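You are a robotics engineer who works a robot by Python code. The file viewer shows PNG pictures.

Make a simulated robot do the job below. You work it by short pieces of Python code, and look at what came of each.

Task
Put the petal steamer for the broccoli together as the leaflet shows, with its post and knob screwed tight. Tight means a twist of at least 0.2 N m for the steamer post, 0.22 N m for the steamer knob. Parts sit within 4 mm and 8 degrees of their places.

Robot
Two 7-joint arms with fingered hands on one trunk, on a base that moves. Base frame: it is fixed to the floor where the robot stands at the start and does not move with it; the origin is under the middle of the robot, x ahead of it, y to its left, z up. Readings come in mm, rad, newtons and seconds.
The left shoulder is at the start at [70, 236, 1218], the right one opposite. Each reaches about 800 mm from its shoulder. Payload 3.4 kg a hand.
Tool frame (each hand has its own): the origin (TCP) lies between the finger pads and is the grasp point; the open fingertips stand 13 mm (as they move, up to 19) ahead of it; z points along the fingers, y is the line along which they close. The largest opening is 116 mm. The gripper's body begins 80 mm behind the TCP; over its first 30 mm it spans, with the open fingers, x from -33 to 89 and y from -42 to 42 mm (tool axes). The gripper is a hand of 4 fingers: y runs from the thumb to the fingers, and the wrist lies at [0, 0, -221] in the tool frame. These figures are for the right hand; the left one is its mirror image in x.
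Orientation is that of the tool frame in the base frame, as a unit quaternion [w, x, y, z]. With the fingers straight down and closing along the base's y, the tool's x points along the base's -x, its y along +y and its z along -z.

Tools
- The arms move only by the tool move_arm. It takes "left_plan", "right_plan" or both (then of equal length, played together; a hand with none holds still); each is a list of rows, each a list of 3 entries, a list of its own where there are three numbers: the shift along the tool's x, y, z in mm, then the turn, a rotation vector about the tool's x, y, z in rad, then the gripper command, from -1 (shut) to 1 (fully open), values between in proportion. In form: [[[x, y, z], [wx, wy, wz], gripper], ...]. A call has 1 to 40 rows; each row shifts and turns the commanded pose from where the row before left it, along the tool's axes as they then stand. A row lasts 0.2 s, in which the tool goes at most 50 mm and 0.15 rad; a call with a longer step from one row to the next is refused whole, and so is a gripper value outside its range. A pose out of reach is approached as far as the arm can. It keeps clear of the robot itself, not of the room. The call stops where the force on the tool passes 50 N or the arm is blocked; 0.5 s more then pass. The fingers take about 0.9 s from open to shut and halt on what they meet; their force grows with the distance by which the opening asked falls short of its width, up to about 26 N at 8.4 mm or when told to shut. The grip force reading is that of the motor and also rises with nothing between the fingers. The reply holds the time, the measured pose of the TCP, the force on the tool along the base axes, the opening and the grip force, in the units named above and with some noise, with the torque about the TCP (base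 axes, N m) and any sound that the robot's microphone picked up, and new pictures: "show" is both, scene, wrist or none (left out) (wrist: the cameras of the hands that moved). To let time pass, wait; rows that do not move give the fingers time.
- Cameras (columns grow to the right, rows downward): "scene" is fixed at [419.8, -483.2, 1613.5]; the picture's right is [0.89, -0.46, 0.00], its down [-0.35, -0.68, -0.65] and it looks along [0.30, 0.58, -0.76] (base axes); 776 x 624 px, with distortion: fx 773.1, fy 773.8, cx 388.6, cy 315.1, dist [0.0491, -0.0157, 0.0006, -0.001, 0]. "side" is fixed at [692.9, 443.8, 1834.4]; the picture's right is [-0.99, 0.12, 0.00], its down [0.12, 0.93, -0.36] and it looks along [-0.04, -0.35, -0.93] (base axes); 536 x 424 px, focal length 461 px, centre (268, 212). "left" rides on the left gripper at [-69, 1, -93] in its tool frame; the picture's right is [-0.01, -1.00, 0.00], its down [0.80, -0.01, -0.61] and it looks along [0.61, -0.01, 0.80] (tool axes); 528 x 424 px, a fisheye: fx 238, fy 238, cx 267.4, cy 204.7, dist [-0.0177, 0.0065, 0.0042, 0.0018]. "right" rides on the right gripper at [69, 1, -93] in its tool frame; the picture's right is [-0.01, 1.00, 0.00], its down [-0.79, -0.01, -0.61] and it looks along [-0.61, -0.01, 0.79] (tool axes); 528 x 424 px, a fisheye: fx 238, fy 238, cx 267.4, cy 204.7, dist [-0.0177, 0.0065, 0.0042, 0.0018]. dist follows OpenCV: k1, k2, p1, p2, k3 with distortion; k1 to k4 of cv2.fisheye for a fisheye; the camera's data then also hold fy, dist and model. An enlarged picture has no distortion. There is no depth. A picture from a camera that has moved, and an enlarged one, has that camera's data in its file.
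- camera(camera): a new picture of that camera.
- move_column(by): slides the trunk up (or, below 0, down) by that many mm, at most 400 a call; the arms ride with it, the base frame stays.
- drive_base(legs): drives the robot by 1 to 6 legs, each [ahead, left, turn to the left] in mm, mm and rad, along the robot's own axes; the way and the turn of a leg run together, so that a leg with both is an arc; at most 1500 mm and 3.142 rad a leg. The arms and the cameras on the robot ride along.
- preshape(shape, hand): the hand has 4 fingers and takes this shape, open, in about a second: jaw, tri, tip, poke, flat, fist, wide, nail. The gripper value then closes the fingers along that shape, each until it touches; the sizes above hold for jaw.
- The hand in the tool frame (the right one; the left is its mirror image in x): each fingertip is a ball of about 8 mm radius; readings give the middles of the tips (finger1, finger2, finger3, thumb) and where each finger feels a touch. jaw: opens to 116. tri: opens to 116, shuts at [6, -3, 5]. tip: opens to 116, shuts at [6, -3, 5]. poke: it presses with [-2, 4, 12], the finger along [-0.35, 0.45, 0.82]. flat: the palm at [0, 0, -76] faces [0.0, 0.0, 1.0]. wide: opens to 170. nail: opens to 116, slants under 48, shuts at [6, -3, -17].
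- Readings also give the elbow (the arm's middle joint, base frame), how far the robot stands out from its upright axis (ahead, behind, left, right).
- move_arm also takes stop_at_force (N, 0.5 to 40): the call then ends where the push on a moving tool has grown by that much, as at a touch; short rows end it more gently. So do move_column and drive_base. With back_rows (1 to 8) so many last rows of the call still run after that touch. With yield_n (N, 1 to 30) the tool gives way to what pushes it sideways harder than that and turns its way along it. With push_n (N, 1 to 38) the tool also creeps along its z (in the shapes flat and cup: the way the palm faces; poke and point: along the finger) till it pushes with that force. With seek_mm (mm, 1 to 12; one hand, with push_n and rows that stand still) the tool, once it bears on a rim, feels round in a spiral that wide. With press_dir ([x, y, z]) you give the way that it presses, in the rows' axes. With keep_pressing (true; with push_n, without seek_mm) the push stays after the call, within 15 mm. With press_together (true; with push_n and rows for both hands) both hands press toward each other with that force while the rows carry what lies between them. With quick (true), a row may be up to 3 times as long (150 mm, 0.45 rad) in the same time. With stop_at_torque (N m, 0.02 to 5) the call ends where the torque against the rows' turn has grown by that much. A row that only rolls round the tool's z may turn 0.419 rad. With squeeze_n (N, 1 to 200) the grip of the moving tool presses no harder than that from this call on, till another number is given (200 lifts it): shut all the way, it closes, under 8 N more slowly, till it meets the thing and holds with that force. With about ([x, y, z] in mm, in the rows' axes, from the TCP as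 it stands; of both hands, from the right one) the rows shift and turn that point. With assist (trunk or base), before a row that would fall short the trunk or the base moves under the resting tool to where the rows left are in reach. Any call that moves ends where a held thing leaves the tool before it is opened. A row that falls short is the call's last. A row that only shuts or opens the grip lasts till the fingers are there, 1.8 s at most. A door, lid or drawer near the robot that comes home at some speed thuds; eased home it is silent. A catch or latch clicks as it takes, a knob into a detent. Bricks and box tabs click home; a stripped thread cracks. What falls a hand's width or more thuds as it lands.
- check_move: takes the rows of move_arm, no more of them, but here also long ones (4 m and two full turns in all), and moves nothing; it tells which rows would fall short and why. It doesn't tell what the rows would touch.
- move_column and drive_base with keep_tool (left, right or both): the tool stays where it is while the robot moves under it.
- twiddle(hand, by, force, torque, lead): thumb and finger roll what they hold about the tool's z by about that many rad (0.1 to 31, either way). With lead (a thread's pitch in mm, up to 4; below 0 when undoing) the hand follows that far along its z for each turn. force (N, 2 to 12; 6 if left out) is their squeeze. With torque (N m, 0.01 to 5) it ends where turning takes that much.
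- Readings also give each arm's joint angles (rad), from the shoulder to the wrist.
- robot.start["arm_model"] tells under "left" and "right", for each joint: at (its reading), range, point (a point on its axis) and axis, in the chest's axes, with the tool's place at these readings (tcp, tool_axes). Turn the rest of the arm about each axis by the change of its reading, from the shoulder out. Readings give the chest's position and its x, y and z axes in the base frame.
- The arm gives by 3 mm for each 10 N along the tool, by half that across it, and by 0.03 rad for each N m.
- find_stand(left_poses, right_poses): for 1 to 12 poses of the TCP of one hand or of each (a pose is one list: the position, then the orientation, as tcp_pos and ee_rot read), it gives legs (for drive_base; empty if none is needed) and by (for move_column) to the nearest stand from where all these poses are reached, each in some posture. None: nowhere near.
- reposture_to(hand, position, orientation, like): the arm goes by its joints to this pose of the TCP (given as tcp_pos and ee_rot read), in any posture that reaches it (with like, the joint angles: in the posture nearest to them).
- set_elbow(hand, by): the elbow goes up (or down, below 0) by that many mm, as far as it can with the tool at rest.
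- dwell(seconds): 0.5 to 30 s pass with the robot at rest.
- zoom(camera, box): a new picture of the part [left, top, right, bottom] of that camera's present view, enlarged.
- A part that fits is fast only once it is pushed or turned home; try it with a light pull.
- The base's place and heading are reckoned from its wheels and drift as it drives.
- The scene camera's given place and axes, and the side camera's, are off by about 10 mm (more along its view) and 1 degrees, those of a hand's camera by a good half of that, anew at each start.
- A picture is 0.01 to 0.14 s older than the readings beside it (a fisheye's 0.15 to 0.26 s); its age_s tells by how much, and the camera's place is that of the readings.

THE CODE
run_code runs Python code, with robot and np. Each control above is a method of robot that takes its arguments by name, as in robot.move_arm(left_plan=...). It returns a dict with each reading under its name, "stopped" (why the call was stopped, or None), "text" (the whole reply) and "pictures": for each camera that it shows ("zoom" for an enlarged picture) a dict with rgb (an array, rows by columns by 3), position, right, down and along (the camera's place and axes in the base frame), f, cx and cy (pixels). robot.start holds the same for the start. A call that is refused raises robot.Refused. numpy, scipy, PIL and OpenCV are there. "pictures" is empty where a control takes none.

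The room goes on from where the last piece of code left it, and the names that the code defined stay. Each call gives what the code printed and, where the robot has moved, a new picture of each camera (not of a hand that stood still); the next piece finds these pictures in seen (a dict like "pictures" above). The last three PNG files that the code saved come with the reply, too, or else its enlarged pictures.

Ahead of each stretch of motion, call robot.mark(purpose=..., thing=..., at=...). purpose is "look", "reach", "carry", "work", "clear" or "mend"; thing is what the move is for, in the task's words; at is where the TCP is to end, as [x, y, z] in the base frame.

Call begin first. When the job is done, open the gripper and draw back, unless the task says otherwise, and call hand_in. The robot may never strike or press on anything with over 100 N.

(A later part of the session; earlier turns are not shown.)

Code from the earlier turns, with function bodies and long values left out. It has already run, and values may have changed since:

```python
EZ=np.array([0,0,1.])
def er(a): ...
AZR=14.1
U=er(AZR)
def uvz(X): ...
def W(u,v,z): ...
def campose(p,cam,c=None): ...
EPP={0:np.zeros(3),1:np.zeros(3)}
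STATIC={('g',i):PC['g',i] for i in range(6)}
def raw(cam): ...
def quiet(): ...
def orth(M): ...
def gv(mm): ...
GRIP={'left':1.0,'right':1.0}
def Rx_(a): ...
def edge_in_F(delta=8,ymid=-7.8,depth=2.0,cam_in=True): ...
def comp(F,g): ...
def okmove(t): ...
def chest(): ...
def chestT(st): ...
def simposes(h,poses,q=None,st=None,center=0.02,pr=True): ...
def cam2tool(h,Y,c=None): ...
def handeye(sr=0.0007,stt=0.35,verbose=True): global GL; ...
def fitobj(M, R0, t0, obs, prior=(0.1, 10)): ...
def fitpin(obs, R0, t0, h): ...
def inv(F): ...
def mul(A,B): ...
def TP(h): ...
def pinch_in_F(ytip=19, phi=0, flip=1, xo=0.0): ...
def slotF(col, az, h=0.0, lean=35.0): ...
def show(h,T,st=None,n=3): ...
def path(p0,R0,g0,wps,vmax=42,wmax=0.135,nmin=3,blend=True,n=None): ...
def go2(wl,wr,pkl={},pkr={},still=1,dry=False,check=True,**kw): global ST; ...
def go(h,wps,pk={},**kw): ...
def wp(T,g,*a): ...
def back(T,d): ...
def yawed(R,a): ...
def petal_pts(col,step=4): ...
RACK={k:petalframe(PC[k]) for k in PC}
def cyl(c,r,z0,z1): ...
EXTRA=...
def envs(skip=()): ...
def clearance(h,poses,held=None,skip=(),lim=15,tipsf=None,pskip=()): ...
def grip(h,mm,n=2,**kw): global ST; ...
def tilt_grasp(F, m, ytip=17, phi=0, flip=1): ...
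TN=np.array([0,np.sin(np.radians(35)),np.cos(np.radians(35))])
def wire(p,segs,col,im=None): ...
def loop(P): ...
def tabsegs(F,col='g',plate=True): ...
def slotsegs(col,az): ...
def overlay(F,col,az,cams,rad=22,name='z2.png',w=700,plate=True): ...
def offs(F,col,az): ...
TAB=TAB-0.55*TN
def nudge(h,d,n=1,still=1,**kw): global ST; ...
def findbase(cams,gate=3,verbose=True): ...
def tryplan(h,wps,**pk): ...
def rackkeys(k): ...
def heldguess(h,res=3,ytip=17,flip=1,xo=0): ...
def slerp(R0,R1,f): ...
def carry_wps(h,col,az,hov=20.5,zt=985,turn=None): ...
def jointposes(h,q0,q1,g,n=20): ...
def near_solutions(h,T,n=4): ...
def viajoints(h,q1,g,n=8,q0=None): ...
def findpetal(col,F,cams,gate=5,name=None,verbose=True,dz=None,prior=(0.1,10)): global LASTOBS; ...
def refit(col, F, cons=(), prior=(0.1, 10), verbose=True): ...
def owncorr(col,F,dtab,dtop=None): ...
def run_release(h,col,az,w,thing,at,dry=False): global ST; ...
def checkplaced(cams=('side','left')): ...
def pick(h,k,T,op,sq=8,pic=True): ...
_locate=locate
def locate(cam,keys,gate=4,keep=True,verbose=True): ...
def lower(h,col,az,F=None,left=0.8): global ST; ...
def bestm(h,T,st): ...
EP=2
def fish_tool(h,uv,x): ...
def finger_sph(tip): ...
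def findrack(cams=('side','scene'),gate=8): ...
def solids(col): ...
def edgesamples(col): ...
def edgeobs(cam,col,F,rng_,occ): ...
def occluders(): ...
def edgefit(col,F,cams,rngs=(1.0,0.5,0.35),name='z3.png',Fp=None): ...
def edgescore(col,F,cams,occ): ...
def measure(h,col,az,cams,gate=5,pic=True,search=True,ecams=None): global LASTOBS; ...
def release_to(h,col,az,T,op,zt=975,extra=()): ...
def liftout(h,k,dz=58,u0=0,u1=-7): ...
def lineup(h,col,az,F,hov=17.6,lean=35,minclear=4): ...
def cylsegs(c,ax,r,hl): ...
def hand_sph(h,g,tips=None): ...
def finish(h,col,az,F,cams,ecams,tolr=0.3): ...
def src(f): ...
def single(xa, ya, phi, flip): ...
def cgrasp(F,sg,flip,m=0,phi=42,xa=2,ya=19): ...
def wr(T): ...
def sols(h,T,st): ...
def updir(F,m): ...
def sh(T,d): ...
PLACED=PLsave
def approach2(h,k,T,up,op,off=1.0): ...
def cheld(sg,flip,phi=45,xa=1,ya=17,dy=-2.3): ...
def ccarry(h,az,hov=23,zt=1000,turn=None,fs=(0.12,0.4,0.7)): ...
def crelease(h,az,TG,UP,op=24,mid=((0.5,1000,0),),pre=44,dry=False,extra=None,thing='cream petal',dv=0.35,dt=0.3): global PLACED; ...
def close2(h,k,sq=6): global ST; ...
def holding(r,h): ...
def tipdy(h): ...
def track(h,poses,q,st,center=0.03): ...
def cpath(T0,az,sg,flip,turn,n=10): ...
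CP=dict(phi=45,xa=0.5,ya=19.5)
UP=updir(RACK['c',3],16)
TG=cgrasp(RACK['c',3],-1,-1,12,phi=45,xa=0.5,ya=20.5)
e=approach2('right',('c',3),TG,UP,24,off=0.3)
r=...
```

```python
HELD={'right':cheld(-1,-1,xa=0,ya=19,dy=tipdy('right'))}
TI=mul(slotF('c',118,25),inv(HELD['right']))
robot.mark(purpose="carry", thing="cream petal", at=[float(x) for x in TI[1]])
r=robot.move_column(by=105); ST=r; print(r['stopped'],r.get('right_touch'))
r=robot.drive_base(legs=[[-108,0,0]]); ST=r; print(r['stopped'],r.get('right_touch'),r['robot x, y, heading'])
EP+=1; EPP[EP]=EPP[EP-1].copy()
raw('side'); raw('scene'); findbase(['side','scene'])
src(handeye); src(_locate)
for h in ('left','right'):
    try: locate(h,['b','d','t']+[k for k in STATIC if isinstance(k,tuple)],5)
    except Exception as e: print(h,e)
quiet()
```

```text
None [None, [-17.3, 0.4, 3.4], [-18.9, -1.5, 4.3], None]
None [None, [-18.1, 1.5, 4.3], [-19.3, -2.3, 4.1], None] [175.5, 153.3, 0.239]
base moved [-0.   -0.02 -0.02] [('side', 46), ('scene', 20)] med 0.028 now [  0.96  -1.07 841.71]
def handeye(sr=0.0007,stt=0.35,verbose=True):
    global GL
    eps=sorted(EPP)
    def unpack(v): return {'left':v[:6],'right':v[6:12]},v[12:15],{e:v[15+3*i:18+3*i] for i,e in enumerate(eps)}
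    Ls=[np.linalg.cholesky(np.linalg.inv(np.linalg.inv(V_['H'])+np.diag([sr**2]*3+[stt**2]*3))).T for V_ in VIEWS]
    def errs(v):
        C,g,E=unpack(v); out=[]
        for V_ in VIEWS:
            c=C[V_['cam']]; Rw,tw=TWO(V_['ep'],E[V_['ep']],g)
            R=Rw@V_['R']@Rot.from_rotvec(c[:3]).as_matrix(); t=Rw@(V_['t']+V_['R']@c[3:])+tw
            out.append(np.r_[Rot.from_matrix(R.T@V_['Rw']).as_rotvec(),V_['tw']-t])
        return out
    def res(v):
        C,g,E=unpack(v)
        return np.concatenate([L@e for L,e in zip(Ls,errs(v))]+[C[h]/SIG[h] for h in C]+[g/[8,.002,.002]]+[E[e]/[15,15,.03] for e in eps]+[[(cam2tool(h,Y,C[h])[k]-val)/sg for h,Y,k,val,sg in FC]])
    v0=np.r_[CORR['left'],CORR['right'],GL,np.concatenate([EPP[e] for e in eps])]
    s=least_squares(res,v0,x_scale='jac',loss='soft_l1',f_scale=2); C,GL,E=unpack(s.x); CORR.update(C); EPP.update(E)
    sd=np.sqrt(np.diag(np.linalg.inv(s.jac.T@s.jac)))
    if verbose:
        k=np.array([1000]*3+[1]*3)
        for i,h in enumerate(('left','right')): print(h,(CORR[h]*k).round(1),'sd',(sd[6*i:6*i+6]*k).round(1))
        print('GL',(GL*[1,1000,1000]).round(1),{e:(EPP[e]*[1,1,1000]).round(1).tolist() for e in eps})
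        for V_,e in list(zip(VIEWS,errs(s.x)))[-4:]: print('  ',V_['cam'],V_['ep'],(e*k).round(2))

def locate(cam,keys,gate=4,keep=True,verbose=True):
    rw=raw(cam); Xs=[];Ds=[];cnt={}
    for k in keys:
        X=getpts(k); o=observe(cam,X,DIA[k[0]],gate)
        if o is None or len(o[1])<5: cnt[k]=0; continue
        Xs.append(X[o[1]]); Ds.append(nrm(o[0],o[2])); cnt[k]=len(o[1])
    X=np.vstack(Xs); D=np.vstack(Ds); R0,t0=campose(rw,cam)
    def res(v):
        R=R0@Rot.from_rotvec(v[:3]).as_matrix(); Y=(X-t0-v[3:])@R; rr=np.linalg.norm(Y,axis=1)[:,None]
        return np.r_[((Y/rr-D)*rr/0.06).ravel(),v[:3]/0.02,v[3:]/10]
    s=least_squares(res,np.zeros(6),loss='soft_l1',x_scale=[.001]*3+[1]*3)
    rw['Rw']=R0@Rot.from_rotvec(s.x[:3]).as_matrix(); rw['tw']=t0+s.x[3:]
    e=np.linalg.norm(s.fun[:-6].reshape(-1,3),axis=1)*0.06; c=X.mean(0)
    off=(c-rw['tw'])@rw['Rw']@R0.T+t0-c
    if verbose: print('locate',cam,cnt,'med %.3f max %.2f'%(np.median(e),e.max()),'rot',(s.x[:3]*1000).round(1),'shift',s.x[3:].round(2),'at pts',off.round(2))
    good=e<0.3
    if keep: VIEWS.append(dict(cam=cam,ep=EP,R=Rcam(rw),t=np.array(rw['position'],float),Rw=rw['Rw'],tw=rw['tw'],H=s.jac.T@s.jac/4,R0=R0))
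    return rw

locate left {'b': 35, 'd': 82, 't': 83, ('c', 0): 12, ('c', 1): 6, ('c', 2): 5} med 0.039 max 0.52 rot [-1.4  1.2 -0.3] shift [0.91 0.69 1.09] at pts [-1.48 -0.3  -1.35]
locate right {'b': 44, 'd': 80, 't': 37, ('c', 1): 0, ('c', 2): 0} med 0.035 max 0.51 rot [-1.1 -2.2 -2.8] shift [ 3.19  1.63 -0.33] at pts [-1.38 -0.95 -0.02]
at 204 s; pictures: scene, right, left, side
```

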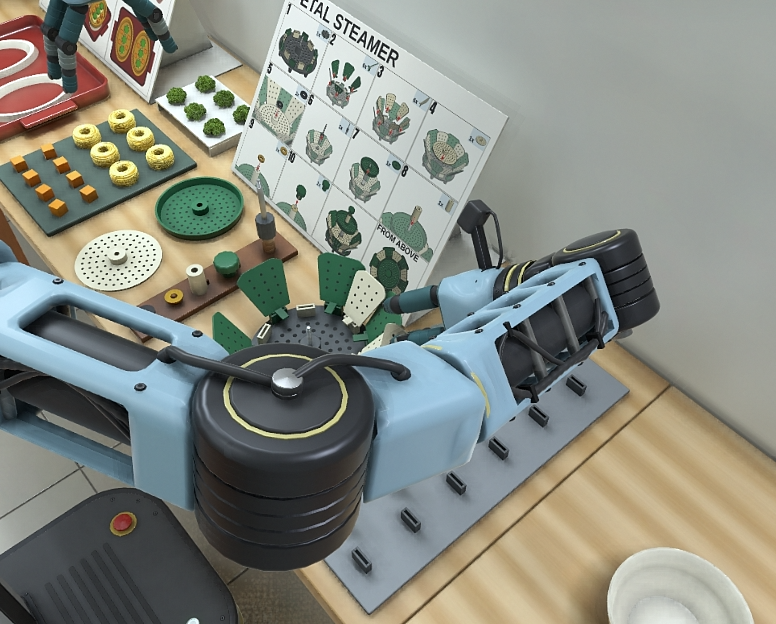

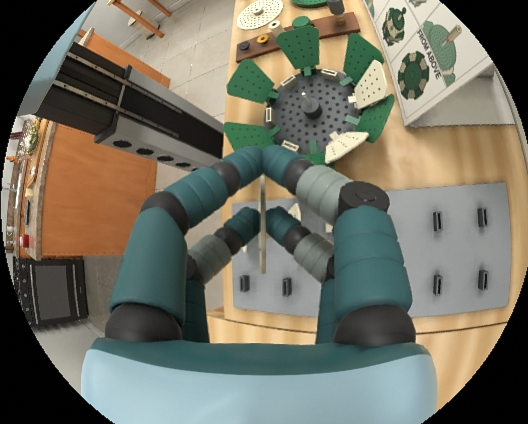

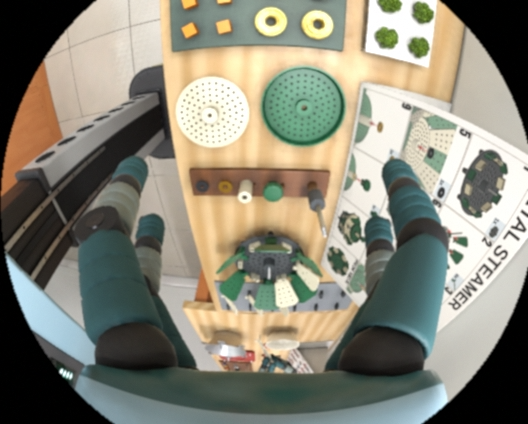

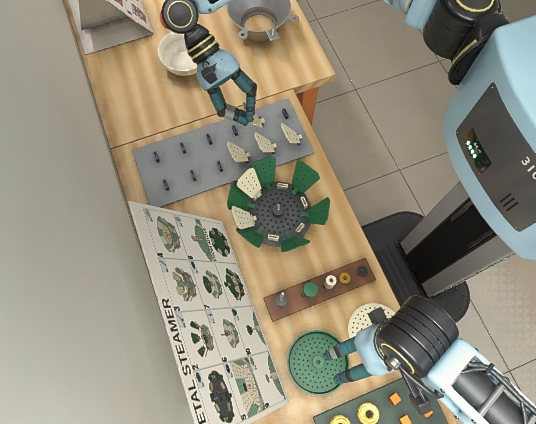

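```python
handeye(sr=0.001,stt=0.7)
print(uvz(chest()[1]),uvz(TP('right')[1]),uvz(TP('left')[1]))
def ccarry(h,az,hov=23,zt=1000,turn=None,fs=(0.12,0.4,0.7),topz=48,via=None):
    T0=TP(h); TI=mul(slotF('c',az,hov),inv(HELD[h])); turn=az if turn is None else turn
    Rs=yawed(TI[0],-turn); w=[]; e=er(az+AZR); top=TI[1]+EZ*topz+e*2
    for f in fs:
        p=T0[1]+(top-T0[1])*f; p[2]=max(zt if f>0.2 else zt-22,p[2])
        if via is not None: p=p+np.array(via)*np.sin(np.pi*f)
        w.append((p,yawed(slerp(T0[0],Rs,f),turn*f),GRIP[h]))
    w+=[(top,TI[0],GRIP[h]),wp(TI,GRIP[h],2.2)]
    return w,TI
w,TI=ccarry('right',118,hov=25,zt=1004,fs=(0.2,0.4,0.6,0.8),via=-U*25)
TLo=(TP('left')[0],W(-75,352,950)); wl=[wp(TLo,1.0)]
PS=go2(wl,w,dry=True)
clearance('right',PS['right'],held=('c',HELD['right']),lim=30)
TE=mul(slotF('c',118,0.5),inv(HELD['right'])); clearance('right',[(TE[1],TE[0],-1),(TE[1],TE[0],gv(18))],lim=30)
print([wr((R,p)).tolist() for p,R,g in PS['right']]); print(EXTRA.keys())
quiet()
```

```text
left [ 0.7 -7.7 -4.1  3.2 -2.3  2.3] sd [0.6 0.6 0.7 0.2 0.5 0.5]
right [-6.4 -0.3 10.5  2.3  0.4 -3.2] sd [0.4 0.5 0.6 0.2 0.4 0.5]
GL [-0.1 -0.2  0.1] {0: [-1.7, 2.1, 4.1], 1: [-2.1, 4.0, 10.3], 2: [-0.7, 3.7, 9.8], 3: [0.9, 5.1, 11.8]}
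   right 2 [ 1.26 -0.65 -2.01  0.05  0.51  0.38]
   right 2 [-1.15  0.65  1.29  0.04 -0.2  -0.74]
   left 3 [-1.22 -0.29  1.02 -0.09 -0.27  0.86]
   right 3 [-0.28 -1.2  -0.54  0.09  0.29 -0.3 ]
[-396.945  178.19  1256.861] [  11.98  -155.85  1035.667] [  -7.572  349.923 1092.892]
left
1 [ 1.79  0.94 -1.63  2.12  1.74 -1.6  -1.96] 0.0 wrist d 333 elbow [-152.  619. 1295.]
2 [ 1.78  0.95 -1.64  2.14  1.73 -1.59 -1.95] 0.0 wrist d 329 elbow [-153.  621. 1293.]
3 [ 1.77  0.96 -1.65  2.16  1.71 -1.58 -1.94] 0.0 wrist d 324 elbow [-154.  622. 1290.]
4 [ 1.76  0.97 -1.66  2.18  1.69 -1.56 -1.93] 0.0 wrist d 320 elbow [-156.  624. 1288.]
5 [ 1.74  0.97 -1.67  2.19  1.67 -1.55 -1.92] 0.0 wrist d 316 elbow [-157.  625. 1285.]
6 [ 1.73  0.98 -1.69  2.21  1.66 -1.53 -1.91] 0.0 wrist d 311 elbow [-158.  626. 1282.]
7 [ 1.72  0.99 -1.7   2.23  1.63 -1.52 -1.9 ] 0.0 wrist d 308 elbow [-159.  627. 1279.]
8 [ 1.7   0.99 -1.71  2.24  1.61 -1.5  -1.89] 0.0 wrist d 304 elbow [-160.  628. 1277.]
9 [ 1.69  1.   -1.72  2.26  1.59 -1.49 -1.88] 0.0 wrist d 300 elbow [-161.  629. 1274.]
10 [ 1.68  1.   -1.74  2.27  1.57 -1.47 -1.88] 0.0 wrist d 297 elbow [-162.  630. 1271.]
11 [ 1.66  1.01 -1.75  2.28  1.54 -1.46 -1.87] 0.0 wrist d 294 elbow [-162.  631. 1268.]
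12 [ 1.65  1.01 -1.76  2.29  1.52 -1.45 -1.86] 0.0 wrist d 291 elbow [-163.  632. 1265.]
13 [ 1.63  1.01 -1.78  2.3   1.49 -1.43 -1.85] 0.0 wrist d 288 elbow [-164.  632. 1262.]
14 [ 1.61  1.02 -1.79  2.31  1.47 -1.42 -1.84] 0.0 wrist d 286 elbow [-164.  633. 1259.]
15 [ 1.6   1.02 -1.8   2.32  1.44 -1.41 -1.83] 0.0 wrist d 284 elbow [-165.  633. 1255.]
16 [ 1.58  1.02 -1.81  2.33  1.41 -1.4  -1.82] 0.0 wrist d 282 elbow [-166.  634. 1252.]
17 [ 1.56  1.02 -1.83  2.34  1.39 -1.38 -1.81] 0.0 wrist d 280 elbow [-166.  634. 1249.]
18 [ 1.55  1.02 -1.84  2.34  1.36 -1.37 -1.8 ] 0.0 wrist d 279 elbow [-167.  634. 1246.]
19 [ 1.53  1.02 -1.85  2.35  1.34 -1.36 -1.79] 0.0 wrist d 278 elbow [-167.  634. 1243.]
20 [ 1.52  1.02 -1.85  2.35  1.33 -1.36 -1.79] 0.0 wrist d 278 elbow [-167.  634. 1242.]
right
1 [ 1.6   1.23 -1.87  1.36  2.45 -1.65  0.16] 0.0 wrist d 485 elbow [-213. -306. 1252.]
2 [ 1.59  1.19 -1.86  1.37  2.43 -1.69  0.13] 0.0 wrist d 484 elbow [-201. -300. 1251.]
3 [ 1.58  1.13 -1.86  1.38  2.4  -1.74  0.09] 0.0 wrist d 482 elbow [-187. -293. 1250.]
4 [ 1.57  1.07 -1.86  1.4   2.38 -1.77  0.06] 0.0 wrist d 479 elbow [-173. -284. 1249.]
5 [ 1.57  1.   -1.86  1.42  2.35 -1.8   0.03] 0.0 wrist d 476 elbow [-159. -273. 1248.]
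6 [ 1.56  0.93 -1.87  1.43  2.32 -1.83 -0.  ] 0.0 wrist d 473 elbow [-144. -260. 1247.]
7 [ 1.55  0.86 -1.87  1.45  2.29 -1.86 -0.03] 0.0 wrist d 471 elbow [-130. -246. 1245.]
8 [ 1.55  0.77 -1.87  1.45  2.26 -1.89 -0.06] 0.0 wrist d 470 elbow [-115. -229. 1244.]
9 [ 1.55  0.69 -1.88  1.45  2.23 -1.91 -0.09] 0.0 wrist d 470 elbow [-101. -209. 1242.]
10 [ 1.54  0.6  -1.89  1.45  2.2  -1.94 -0.13] 0.0 wrist d 471 elbow [ -89. -188. 1241.]
11 [ 1.54  0.5  -1.9   1.44  2.16 -1.97 -0.16] 0.0 wrist d 472 elbow [ -77. -165. 1240.]
12 [ 1.56  0.4  -1.94  1.42  2.15 -1.98 -0.21] 0.0 wrist d 475 elbow [ -68. -139. 1245.]
13 [ 1.6   0.29 -1.99  1.41  2.15 -1.98 -0.28] 0.0 wrist d 478 elbow [ -60. -110. 1252.]
14 [ 1.62  0.18 -2.04  1.38  2.14 -1.98 -0.34] 0.0 wrist d 482 elbow [ -56.  -81. 1257.]
15 [ 1.63  0.07 -2.07  1.35  2.11 -1.98 -0.41] 0.0 wrist d 486 elbow [ -55.  -51. 1259.]
16 [ 1.63 -0.03 -2.11  1.33  2.08 -1.98 -0.48] 0.0 wrist d 491 elbow [ -57.  -24. 1259.]
17 [ 1.6  -0.08 -2.12  1.29  2.04 -1.97 -0.51] 0.0 wrist d 495 elbow [ -59.  -11. 1251.]
18 [ 1.57 -0.1  -2.14  1.25  2.02 -1.95 -0.53] 0.0 wrist d 501 elbow [ -60.   -6. 1241.]
19 [ 1.53 -0.11 -2.16  1.22  2.   -1.94 -0.54] 0.0 wrist d 506 elbow [ -62.   -3. 1231.]
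20 [ 1.52 -0.12 -2.16  1.2   1.99 -1.93 -0.55] 0.0 wrist d 508 elbow [ -63.   -1. 1227.]
20 every row is in reach
left fingertips at the last pose, as now bent (base frame): [[385.0, 401.0, 945.0], [394.0, 364.0, 946.0], [522.0, 395.0, 946.0], [513.0, 432.0, 946.0]]
right fingertips at the last pose, as now bent (base frame): [[513.0, 142.0, 945.0], [544.0, 149.0, 923.0], [552.0, 140.0, 932.0], [520.0, 135.0, 951.0]]
right clearances {('petal', ('placed', 'g', 148)): (14.1, 20), ('petal', ('placed', 'g', 88)): (14.1, 20), ('petal', 'slots'): (7.6, 20), ('hand', ('placed', 'g', 148)): (22.2, 20), ('hand', ('placed', 'g', 88)): (18.3, 20)}
right clearances {('hand', ('placed', 'g', 148)): (7.5, 1), ('hand', ('placed', 'g', 88)): (7.5, 1), ('hand', 'post'): (28.1, 2)}
[[82.0, -300.0, 1175.0], [93.0, -278.0, 1172.0], [103.0, -249.0, 1168.0], [112.0, -217.0, 1165.0], [119.0, -182.0, 1161.0], [124.0, -146.0, 1157.0], [126.0, -109.0, 1153.0], [127.0, -70.0, 1150.0], [126.0, -30.0, 1146.0], [121.0, 9.0, 1142.0], [115.0, 49.0, 1140.0], [106.0, 88.0, 1138.0], [94.0, 125.0, 1135.0], [80.0, 161.0, 1131.0], [64.0, 195.0, 1126.0], [45.0, 226.0, 1118.0], [36.0, 239.0, 1106.0], [36.0, 240.0, 1089.0], [37.0, 239.0, 1075.0], [37.0, 239.0, 1069.0]]
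dict_keys(['post', 'knob', 'sleeve', 'bowl', 'tray', 'stud'])
at 204 s; pictures: scene, side
```

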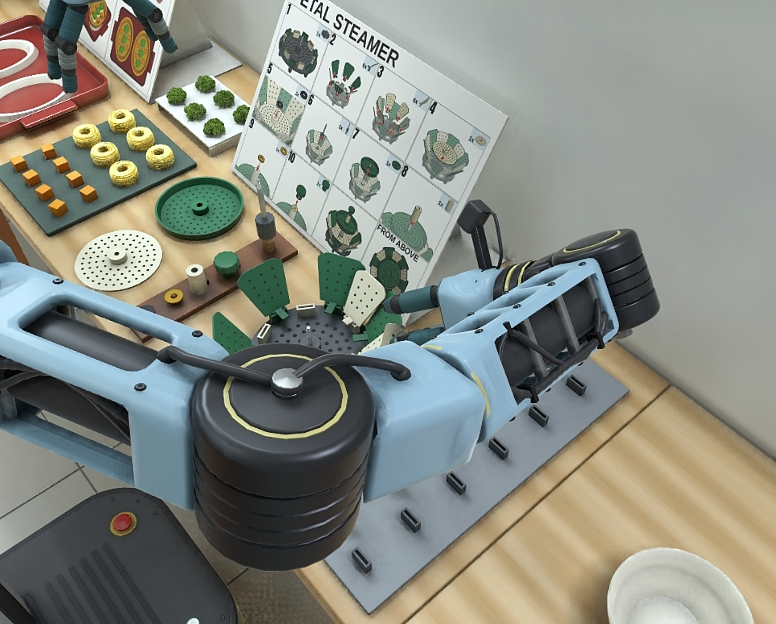

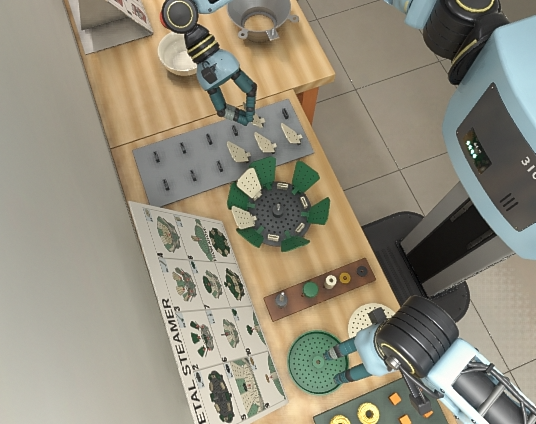

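```python
robot.mark(purpose="carry", thing="cream petal", at=[float(x) for x in TI[1]])
r=go2(wl,w,still=4,squeeze_n=14)
print(holding(r,'right'),r['right_fingertips'],r.get('right_touch'))
F=measure('right','c',118,['side','scene','left'],gate=5,pic=True,ecams=['left'])
```

```text
t 209.5 stop None pos [454.4, 398.4, 950.9] F [-0.2, -0.4, -0.2] T [-0.01, -0.03, -0.01] open 114.0 grip 0.0 q [1.546, 1.03, -1.864, 2.367, 1.332, -1.361, -1.772]
t 209.5 stop None pos [535.2, 144.6, 938.5] F [0.6, 0.6, 0.1] T [-0.01, -0.02, 0.03] open 0.0 grip 13.6 q [1.552, -0.134, -2.206, 1.213, 2.035, -1.902, -0.548]
True [[19.1, 6.1, 4.7], [-18.8, 6.4, 3.8], [-19.5, -7.1, 3.9], [19.3, -3.5, 3.6]] [None, [-17.8, 1.0, 4.0], [-18.7, -2.5, 4.2], None]
base moved [-0.   -0.06  0.04] [('side', 35), ('scene', 44)] med 0.033 now [  0.94  -1.12 841.71]
by hand camera: tab end: radial -0.86 tang -0.35 height 22.54 | lean 0.03 roll 0.13 yaw -0.34
petal [('scene', 9)] err med 0.003 max 0.005 moved [-1.21  0.84  0.11] [ 1.12 -0.36 -0.01]
edges 17 med 0.07, 0 over 0.25 holes med 0.016
tab end: radial -2.59 tang 0.01 height 25.71 | lean 1.53 roll 0.40 yaw 0.04
at 210 s; pictures: scene, right, left, side, z2.png
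```

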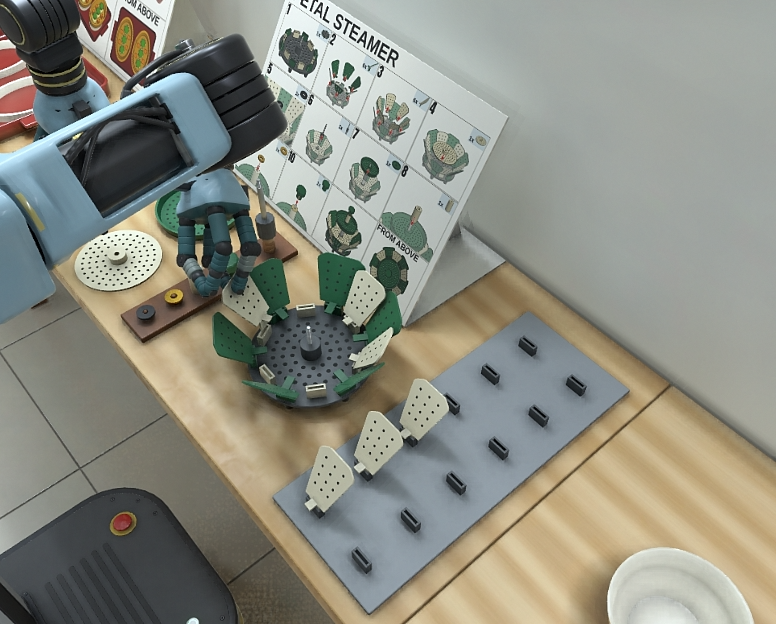

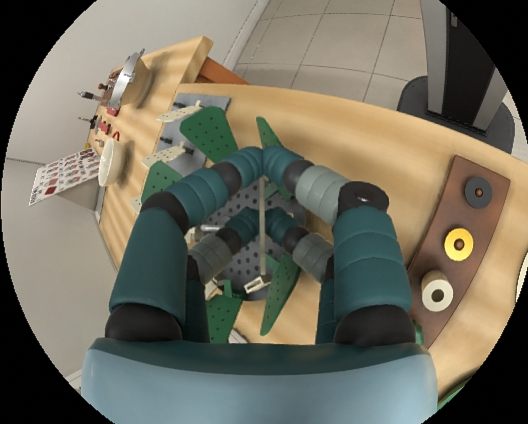

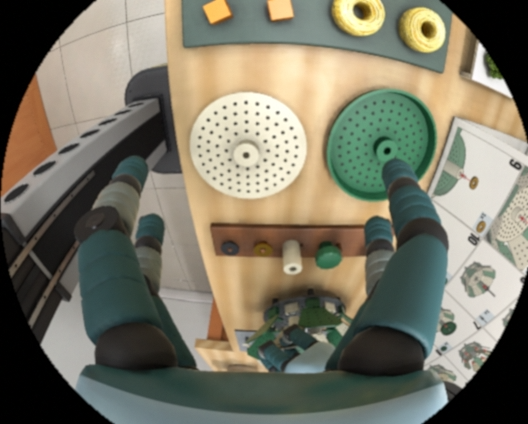

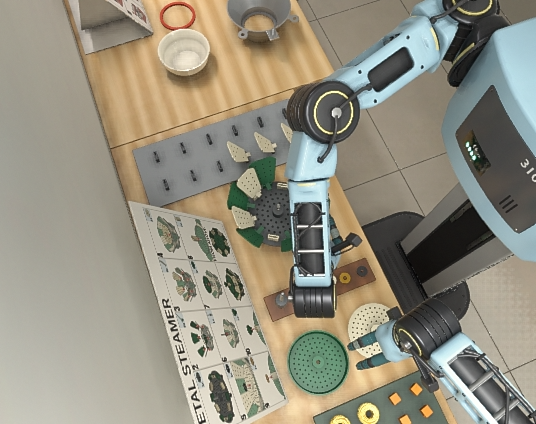

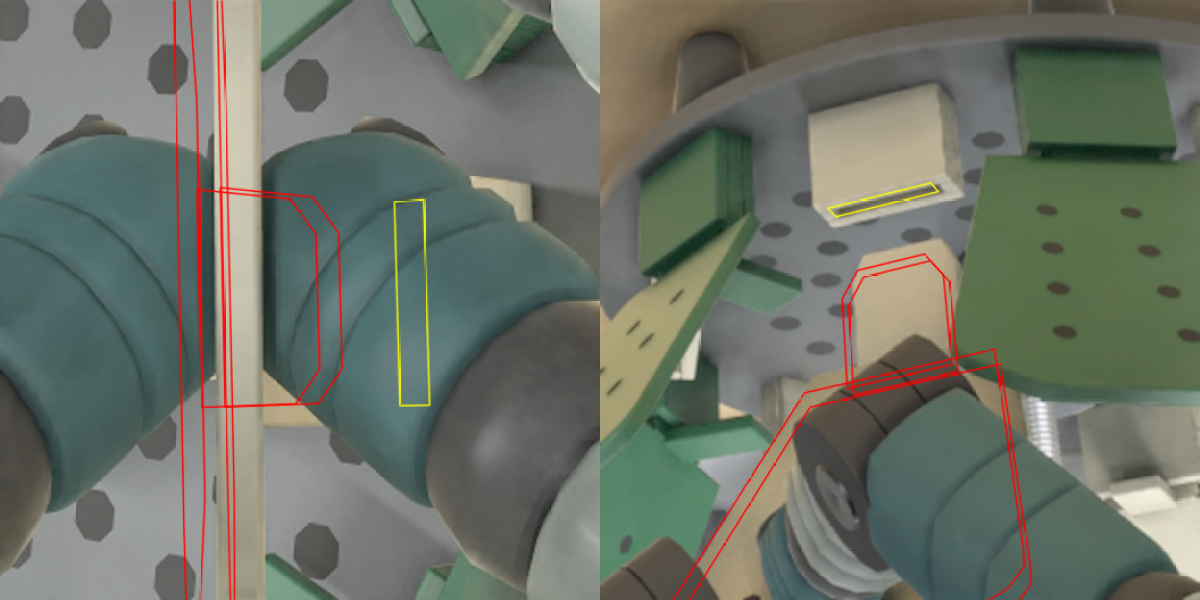

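```python
F=measure('right','c',118,['scene'],gate=5,pic=False,ecams=['right','left','scene'])
overlay(F,'c',118,['right','left','scene'],w=500,name='z2.png')
```

```text
base moved [ 0.  0. -0.] [('side', 35), ('scene', 44)] med 0.031 now [  0.94  -1.12 841.71]
by hand camera: tab end: radial -0.86 tang -0.35 height 22.53 | lean 0.03 roll 0.13 yaw -0.34
petal [('scene', 9)] err med 0.002 max 0.005 moved [-1.23  0.84  0.12] [ 1.11 -0.36 -0.02]
edges 104 med 0.04, 14 over 0.25 holes med 0.019
tab end: radial 0.44 tang -3.76 height 20.79 | lean 0.86 roll -0.32 yaw -0.79
at 210 s; pictures: z2.png
```

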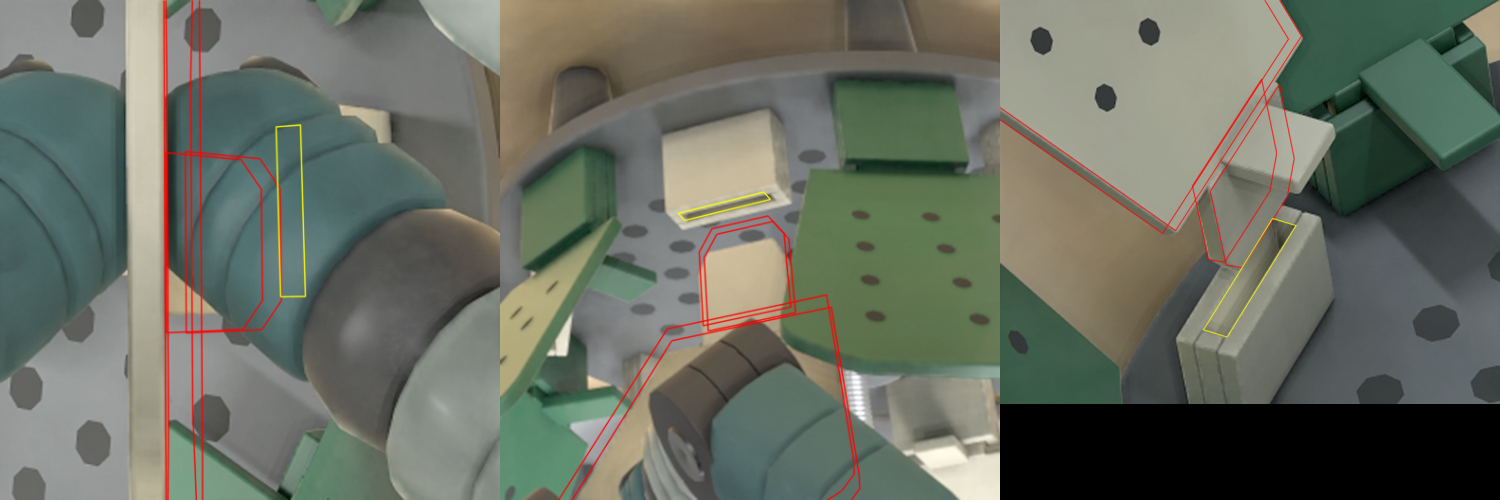

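```python
def measure2(h,az,cams,ecams,gate=4,pic=True,ocams=None,col='c'):
    global LASTOBS
    o='left' if h=='right' else 'right'
    raw('side'); raw('scene'); findbase(['side','scene'])
    locate(h,['b'],4,keep=False,verbose=False)
    if o in cams or o in ecams:
        try: locate(o,['b'],4,keep=False,verbose=False)
        except Exception: cams=[c for c in cams if c!=o]; ecams=[c for c in ecams if c!=o]
    Fp=mul(TP(h),HELD[h]); print('by hand camera:',end=' '); offs(Fp,col,az)
    F=findpetal(col,Fp,cams,gate=gate)
    if F is None: LASTOBS=[]; F=Fp
    if len(LASTOBS)==1:
        p0=LASTOBS[0][0]; d=F[1]-campose(p0,p0['cam'])[1]; d/=np.linalg.norm(d); c=np.array([0,19,1.4]); n=Fp[0][:,2]
        s=((Fp[1]+Fp[0]@c)-(F[1]+F[0]@c))@n/(d@n); print('depth shift %.2f (cos %.2f)'%(s,d@n)); F=(F[0],F[1]+d*np.clip(s,-5,5))
    F=edgefit(col,F,ecams,(1.0,0.6,0.4,0.35),name=None); offs(F,col,az)
    if pic: overlay(F,col,az,ocams or ecams,w=500,name='z2.png')
    return F
F=measure2('right',118,['scene','side'],['right','left','scene'])
```

```text
base moved [-0.  0.  0.] [('side', 35), ('scene', 44)] med 0.031 now [  0.94  -1.12 841.71]
by hand camera: tab end: radial -0.86 tang -0.36 height 22.54 | lean 0.03 roll 0.14 yaw -0.35
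petal [('scene', 9)] err med 0.002 max 0.006 moved [-2.12  0.27  1.28] [ 1.28 -0.44 -0.01]
depth shift -2.27 (cos 0.75)
edges 137 med 0.05, 2 over 0.25 holes med 0.020
tab end: radial -0.89 tang -1.97 height 23.18 | lean 0.89 roll -0.17 yaw -0.66
at 210 s; pictures: z2.png
```

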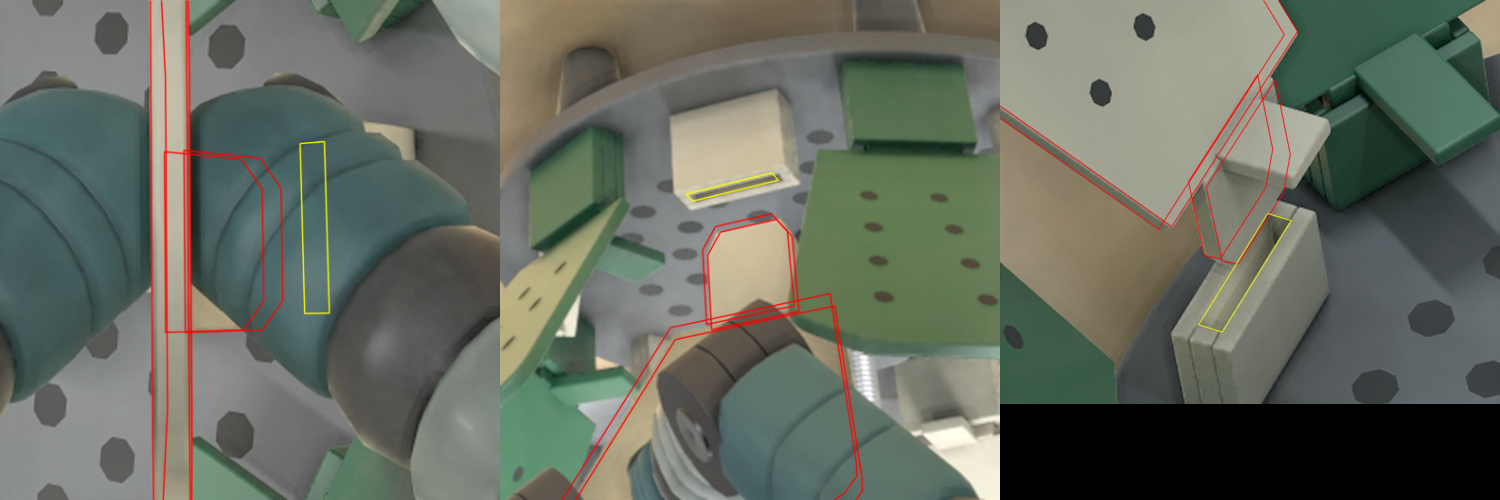

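```python
r=lineup('right','c',118,F,hov=17.8,minclear=3)
F=measure2('right',118,['scene','side'],['right','left','scene'],gate=2.5)
```

```text
right clearances {('hand', ('placed', 'g', 88)): (8.1, 2), ('hand', ('placed', 'g', 148)): (6.4, 2)}
t 210.8 stop None pos [531.3, 143.5, 936.5] F [0.2, -0.1, -0.3] T [0.01, -0.01, 0.0] open 0.0 grip 14.0 q [1.55, -0.134, -2.218, 1.227, 2.033, -1.878, -0.564]
base moved [ 0.    0.01 -0.  ] [('side', 38), ('scene', 45)] med 0.031 now [  0.95  -1.12 841.71]
by hand camera: tab end: radial 0.22 tang 0.26 height 19.97 | lean -0.19 roll -0.15 yaw 0.29
petal [('scene', 9)] err med 0.003 max 0.005 moved [-0.49 -0.26  1.09] [ 0.61 -0.02  0.08]
depth shift -1.72 (cos 0.75)
edges 161 med 0.04, 9 over 0.25 holes med 0.028
tab end: radial 0.46 tang 0.35 height 20.15 | lean -0.32 roll -0.34 yaw 0.48
at 211 s; pictures: scene, side, z2.png
```

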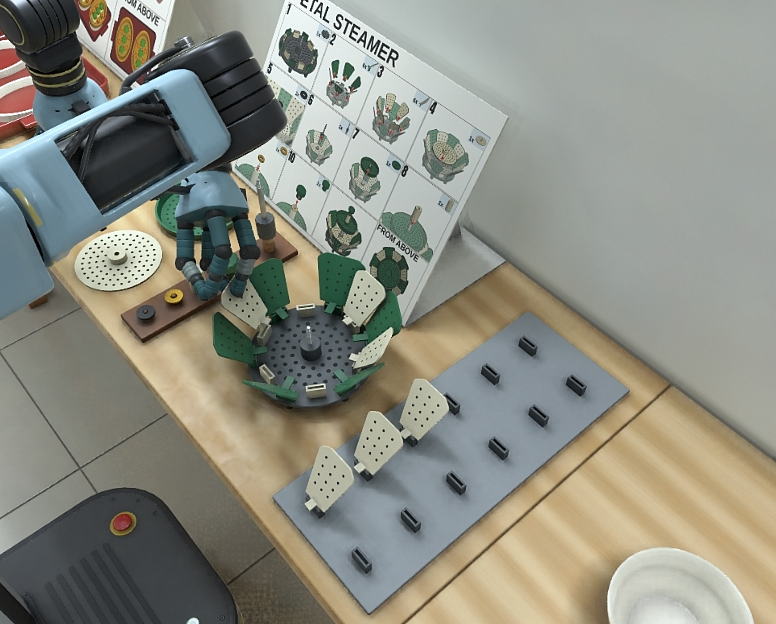

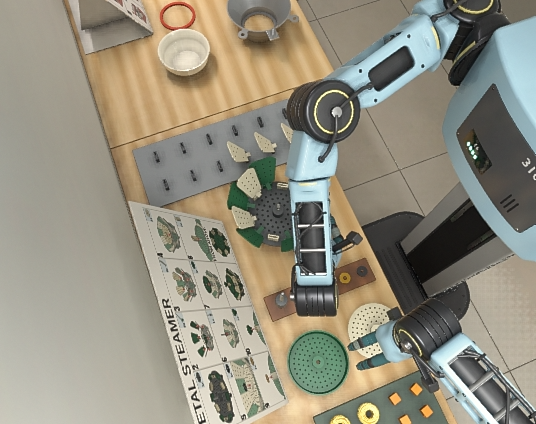

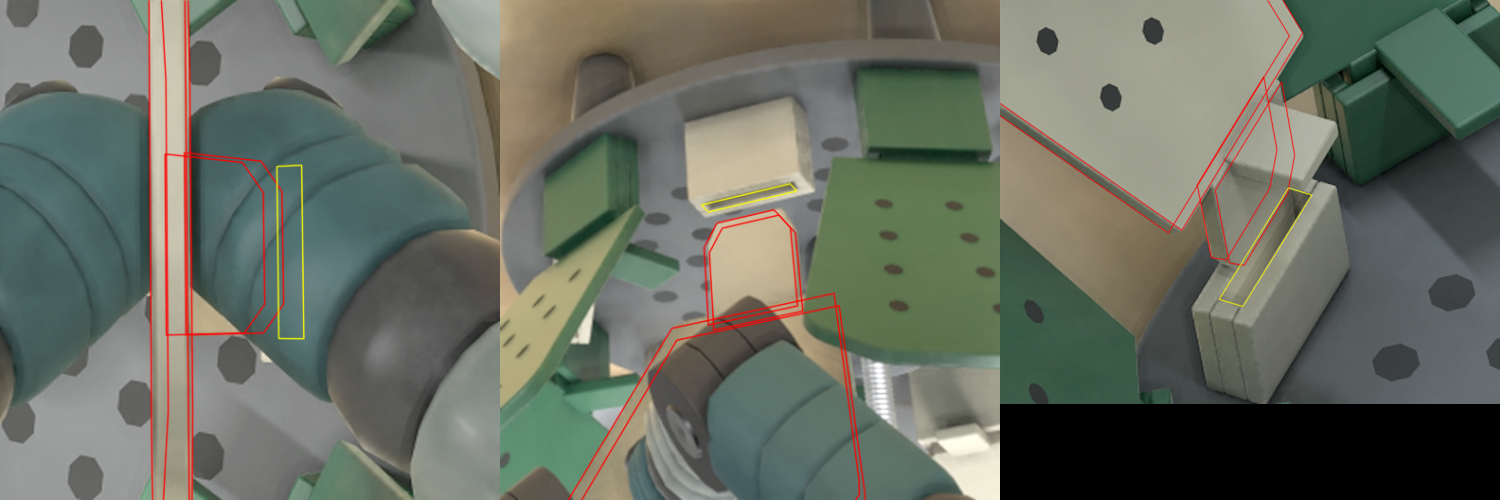

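```python
def finish2(h,az,F,cams,ecams,tolr=0.38,left=0.5):
    S=slotF('c',az,0); e=S[0]@TN; t=S[0][:,0]
    for it in range(3):
        HELD[h]=mul(inv(TP(h)),F); d=F[1]+F[0]@TAB-(S[1]+S[0]@TAB)
        if abs(d@e)<=tolr and abs(d@t)<1.2 and d[2]<18.6: break
        nudge(h,[-d[0],-d[1],min(0,17.0-d[2])],still=4); F=measure2(h,az,cams,ecams,gate=2,pic=False)
    else:
        HELD[h]=mul(inv(TP(h)),F); d=F[1]+F[0]@TAB-(S[1]+S[0]@TAB)
        if abs(d@e)>tolr+0.1: print('not centred'); return F
    r=lower(h,'c',az,F,left=left)
    return measure2(h,az,cams,ecams,gate=3)
F=finish2('right',118,F,['scene','side'],['right','left','scene'])
```

```text
t 211.9 stop None pos [531.9, 142.1, 933.9] F [-0.1, -0.2, 0.2] T [-0.04, 0.0, 0.03] open 0.0 grip 13.5 q [1.545, -0.133, -2.22, 1.225, 2.028, -1.874, -0.564]
base moved [-0.  0. -0.] [('side', 38), ('scene', 45)] med 0.032 now [  0.95  -1.11 841.71]
by hand camera: tab end: radial 0.24 tang 1.06 height 17.72 | lean -0.36 roll -0.51 yaw 0.57
petal [('scene', 9)] err med 0.004 max 0.006 moved [-1.31 -1.02  1.53] [ 0.66 -0.01  0.51]
depth shift -2.35 (cos 0.75)
edges 120 med 0.07, 16 over 0.25 holes med 0.058
tab end: radial -0.63 tang 1.60 height 18.02 | lean 0.24 roll -0.04 yaw 0.32
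t 213.0 stop None pos [532.2, 144.2, 931.3] F [-0.8, 0.2, -0.2] T [-0.01, -0.01, 0.01] open 0.0 grip 14.4 q [1.534, -0.143, -2.222, 1.204, 2.025, -1.878, -0.571]
base moved [ 0. -0. -0.] [('side', 38), ('scene', 45)] med 0.035 now [  0.95  -1.12 841.71]
by hand camera: tab end: radial 0.57 tang -0.57 height 15.79 | lean 0.42 roll -0.02 yaw 0.30
petal [('scene', 9)] err med 0.002 max 0.005 moved [-0.58  0.01  0.43] [ 0.07 -0.1  -0.01]
depth shift -0.60 (cos 0.75)
edges 110 med 0.08, 16 over 0.25 holes med 0.032
tab end: radial 0.46 tang -0.72 height 15.99 | lean 0.68 roll 0.12 yaw 0.31
t 214.1 stop None pos [534.1, 142.0, 930.4] F [-0.9, 0.1, -0.2] T [0.03, -0.02, 0.0] open 0.0 grip 13.9 q [1.534, -0.141, -2.222, 1.204, 2.023, -1.876, -0.572]
base moved [ 0. -0.  0.] [('side', 38), ('scene', 45)] med 0.035 now [  0.95  -1.12 841.71]
by hand camera: tab end: radial -0.89 tang -0.86 height 15.35 | lean 0.69 roll 0.29 yaw 0.17
petal [('scene', 9)] err med 0.002 max 0.004 moved [0.05 0.1  0.53] [-0.39 -0.15 -0.38]
depth shift -0.54 (cos 0.75)
edges 146 med 0.06, 12 over 0.25 holes med 0.012
tab end: radial 0.13 tang -1.11 height 15.05 | lean -0.13 roll -0.17 yaw 0.32
tab end: radial 0.13 tang -1.11 height 15.05 | lean -0.13 roll -0.17 yaw 0.32
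t 216.7 stop None pos [532.8, 142.6, 916.0] F [-0.3, -0.1, -0.2] T [0.03, -0.01, 0.03] open 0.0 grip 13.6 q [1.494, -0.154, -2.236, 1.168, 2.0, -1.864, -0.585]
mean force [-0.24, 0.17, 0.19]
base moved [ 0. -0.  0.] [('side', 37), ('scene', 45)] med 0.033 now [  0.95  -1.12 841.71]
by hand camera: tab end: radial 0.23 tang -0.14 height 0.40 | lean -0.06 roll -0.28 yaw 0.44
petal [('scene', 9)] err med 0.004 max 0.005 moved [-0.39 -0.53  0.06] [ 0.33 -0.06  0.26]
depth shift -0.23 (cos 0.75)
edges 112 med 0.03, 2 over 0.25 holes med 0.019
tab end: radial -0.00 tang -0.45 height -0.13 | lean -0.12 roll -0.25 yaw 0.33
at 217 s; pictures: scene, right, side, z2.png
```

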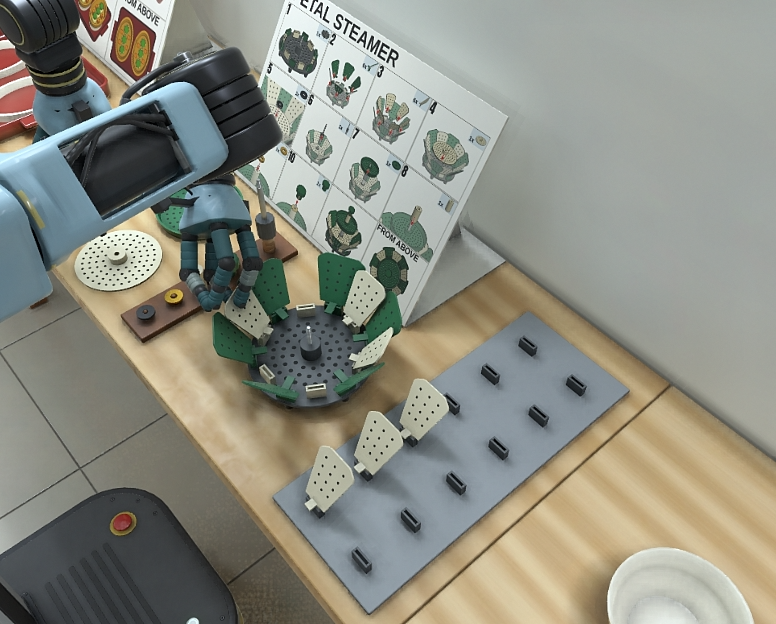

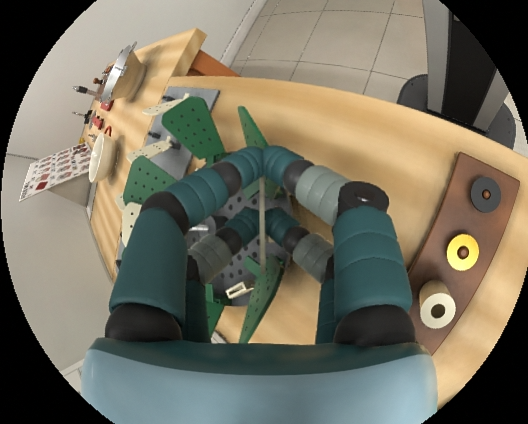

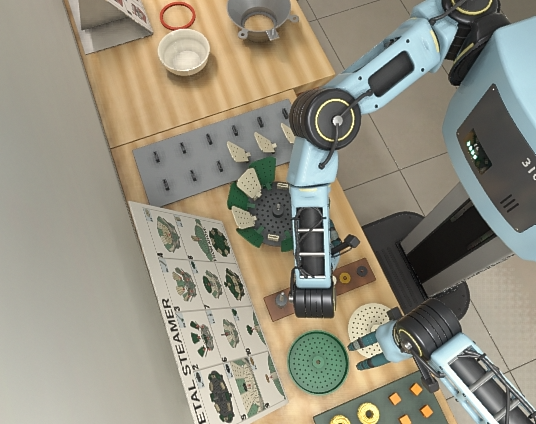

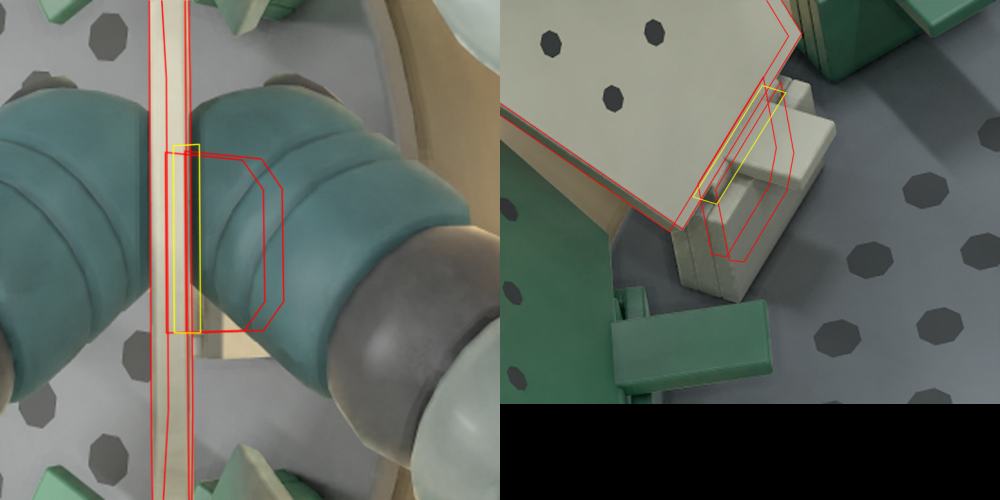

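```python
PLACED['c',118]=slotF('c',118,0,36.8)
for i in (2,1,0):
  for m in (0,12,24):
    for phi in (45,40):
        T=cgrasp(RACK['c',i],1,-1,m,phi=phi,xa=0.5,ya=20.5); print(i,m,phi,wr(T),end=' '); clearance('right',[(T[1],T[0],gv(24))],lim=30,skip=[('rack','c',j) for j in range(i+1,6)])
for az in (58,-122):
    for phi in (45,40):
        T=cgrasp(slotF('c',az,0.5),1,-1,0,phi=phi,xa=0.5,ya=19.5); print(az,phi,wr(T),end=' '); clearance('right',[(T[1],T[0],-1),(T[1],T[0],gv(18))],lim=30,skip=[('rack','c',j) for j in ((2,) if az==58 else (1,2))])
quiet()
```

```text
2 0 45 [ 154.  -21. 1025.] right clearances {('hand', ('rack', 'c', 2)): (10.9, 1), ('hand', ('placed', 'g', -92)): (27.6, 1), ('hand', ('placed', 'g', -32)): (0.8, 1), ('hand', ('placed', 'c', -2)): (18.5, 1), ('hand', ('placed', 'c', -62)): (1.3, 1), ('hand', 'leaflet'): (28.5, 1)}
2 0 40 [ 161.  -37. 1035.] right clearances {('hand', ('rack', 'c', 2)): (10.9, 1), ('hand', ('placed', 'g', -32)): (-0.1, 1), ('hand', ('placed', 'c', -2)): (21.1, 1), ('hand', ('placed', 'c', -62)): (5.0, 1), ('hand', 'leaflet'): (27.2, 1)}
2 12 45 [ 123.  -21. 1043.] right clearances {('hand', ('rack', 'c', 2)): (10.3, 1), ('hand', ('placed', 'g', -92)): (22.0, 1), ('hand', ('placed', 'g', -32)): (7.2, 1), ('hand', ('placed', 'c', -2)): (24.1, 1), ('hand', ('placed', 'c', -62)): (4.6, 1)}
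2 12 40 [ 128.  -37. 1054.] right clearances {('hand', ('rack', 'c', 2)): (10.3, 1), ('hand', ('placed', 'g', -92)): (25.5, 1), ('hand', ('placed', 'g', -32)): (8.1, 1), ('hand', ('placed', 'c', -2)): (27.7, 1), ('hand', ('placed', 'c', -62)): (7.9, 1)}
2 24 45 [  89.  -21. 1055.] right clearances {('hand', ('rack', 'c', 1)): (27.6, 1), ('hand', ('rack', 'c', 2)): (8.9, 1), ('hand', ('placed', 'g', -92)): (17.9, 1), ('hand', ('placed', 'g', -32)): (13.2, 1), ('hand', ('placed', 'c', -62)): (8.3, 1)}
2 24 40 [  92.  -36. 1067.] right clearances {('hand', ('rack', 'c', 1)): (28.2, 1), ('hand', ('rack', 'c', 2)): (8.8, 1), ('hand', ('placed', 'g', -92)): (21.4, 1), ('hand', ('placed', 'g', -32)): (15.9, 1), ('hand', ('placed', 'c', -62)): (11.4, 1)}
1 0 45 [  86.  -21. 1025.] right clearances {('hand', ('rack', 'c', 1)): (10.9, 1), ('hand', ('placed', 'g', -92)): (4.5, 1), ('hand', ('placed', 'g', -32)): (22.3, 1), ('hand', ('placed', 'c', -62)): (-0.2, 1)}
1 0 40 [  93.  -37. 1035.] right clearances {('hand', ('rack', 'c', 1)): (10.9, 1), ('hand', ('placed', 'g', -92)): (8.8, 1), ('hand', ('placed', 'g', -32)): (25.8, 1), ('hand', ('placed', 'c', -62)): (6.8, 1)}
1 12 45 [  55.  -21. 1044.] right clearances {('hand', ('rack', 'c', 1)): (10.3, 1), ('hand', ('placed', 'g', -92)): (3.9, 1), ('hand', ('placed', 'c', -62)): (9.3, 1)}
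1 12 40 [  60.  -36. 1054.] right clearances {('hand', ('rack', 'c', 1)): (10.3, 1), ('hand', ('placed', 'g', -92)): (9.1, 1), ('hand', ('placed', 'c', -62)): (15.4, 1)}
1 24 45 [  21.  -20. 1055.] right clearances {('hand', ('rack', 'c', 0)): (27.6, 1), ('hand', ('rack', 'c', 1)): (8.9, 1), ('hand', ('placed', 'g', -92)): (5.7, 1), ('hand', ('placed', 'c', -62)): (15.8, 1)}
1 24 40 [  24.  -36. 1067.] right clearances {('hand', ('rack', 'c', 0)): (28.2, 1), ('hand', ('rack', 'c', 1)): (8.8, 1), ('hand', ('placed', 'g', -92)): (10.9, 1), ('hand', ('placed', 'c', -62)): (20.9, 1)}
0 0 45 [  18.  -20. 1025.] right clearances {('hand', ('rack', 'c', 0)): (10.9, 1), ('hand', ('placed', 'g', -152)): (5.2, 1), ('hand', ('placed', 'g', -92)): (-1.3, 1)}
0 0 40 [  25.  -36. 1035.] right clearances {('hand', ('rack', 'c', 0)): (10.9, 1), ('hand', ('placed', 'g', -152)): (12.3, 1), ('hand', ('placed', 'g', -92)): (0.4, 1)}
0 12 45 [ -13.  -20. 1043.] right clearances {('hand', ('rack', 'c', 0)): (10.3, 1), ('hand', ('placed', 'g', -152)): (3.1, 1), ('hand', ('placed', 'g', -92)): (4.0, 1)}
0 12 40 [  -8.  -36. 1054.] right clearances {('hand', ('rack', 'c', 0)): (10.3, 1), ('hand', ('placed', 'g', -152)): (9.6, 1), ('hand', ('placed', 'g', -92)): (7.4, 1)}
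0 24 45 [ -47.  -20. 1055.] right clearances {('hand', ('rack', 'c', 0)): (8.9, 1), ('hand', ('placed', 'g', -152)): (-0.4, 1), ('hand', ('placed', 'g', -92)): (12.5, 1)}
0 24 40 [ -44.  -35. 1067.] right clearances {('hand', ('rack', 'c', 0)): (8.8, 1), ('hand', ('placed', 'g', -152)): (6.1, 1), ('hand', ('placed', 'g', -92)): (16.4, 1)}
58 45 [ -22.  241. 1045.] right clearances {('hand', ('placed', 'g', 88)): (6.8, 1), ('hand', ('placed', 'g', 28)): (8.0, 1), ('hand', 'post'): (15.4, 2)}
58 40 [  -5.  238. 1055.] right clearances {('hand', ('placed', 'g', 88)): (8.0, 1), ('hand', ('placed', 'g', 28)): (4.9, 1), ('hand', 'post'): (15.5, 2)}
-122 45 [  24. -243. 1045.] right clearances {('hand', ('rack', 'c', 0)): (22.6, 2), ('hand', ('placed', 'g', -152)): (8.1, 1), ('hand', ('placed', 'g', -92)): (6.8, 1)}
-122 40 [   7. -241. 1055.] right clearances {('hand', ('rack', 'c', 0)): (20.7, 2), ('hand', ('placed', 'g', -152)): (5.0, 1), ('hand', ('placed', 'g', -92)): (8.0, 1)}
at 217 s; pictures: none, as the robot has not moved
```

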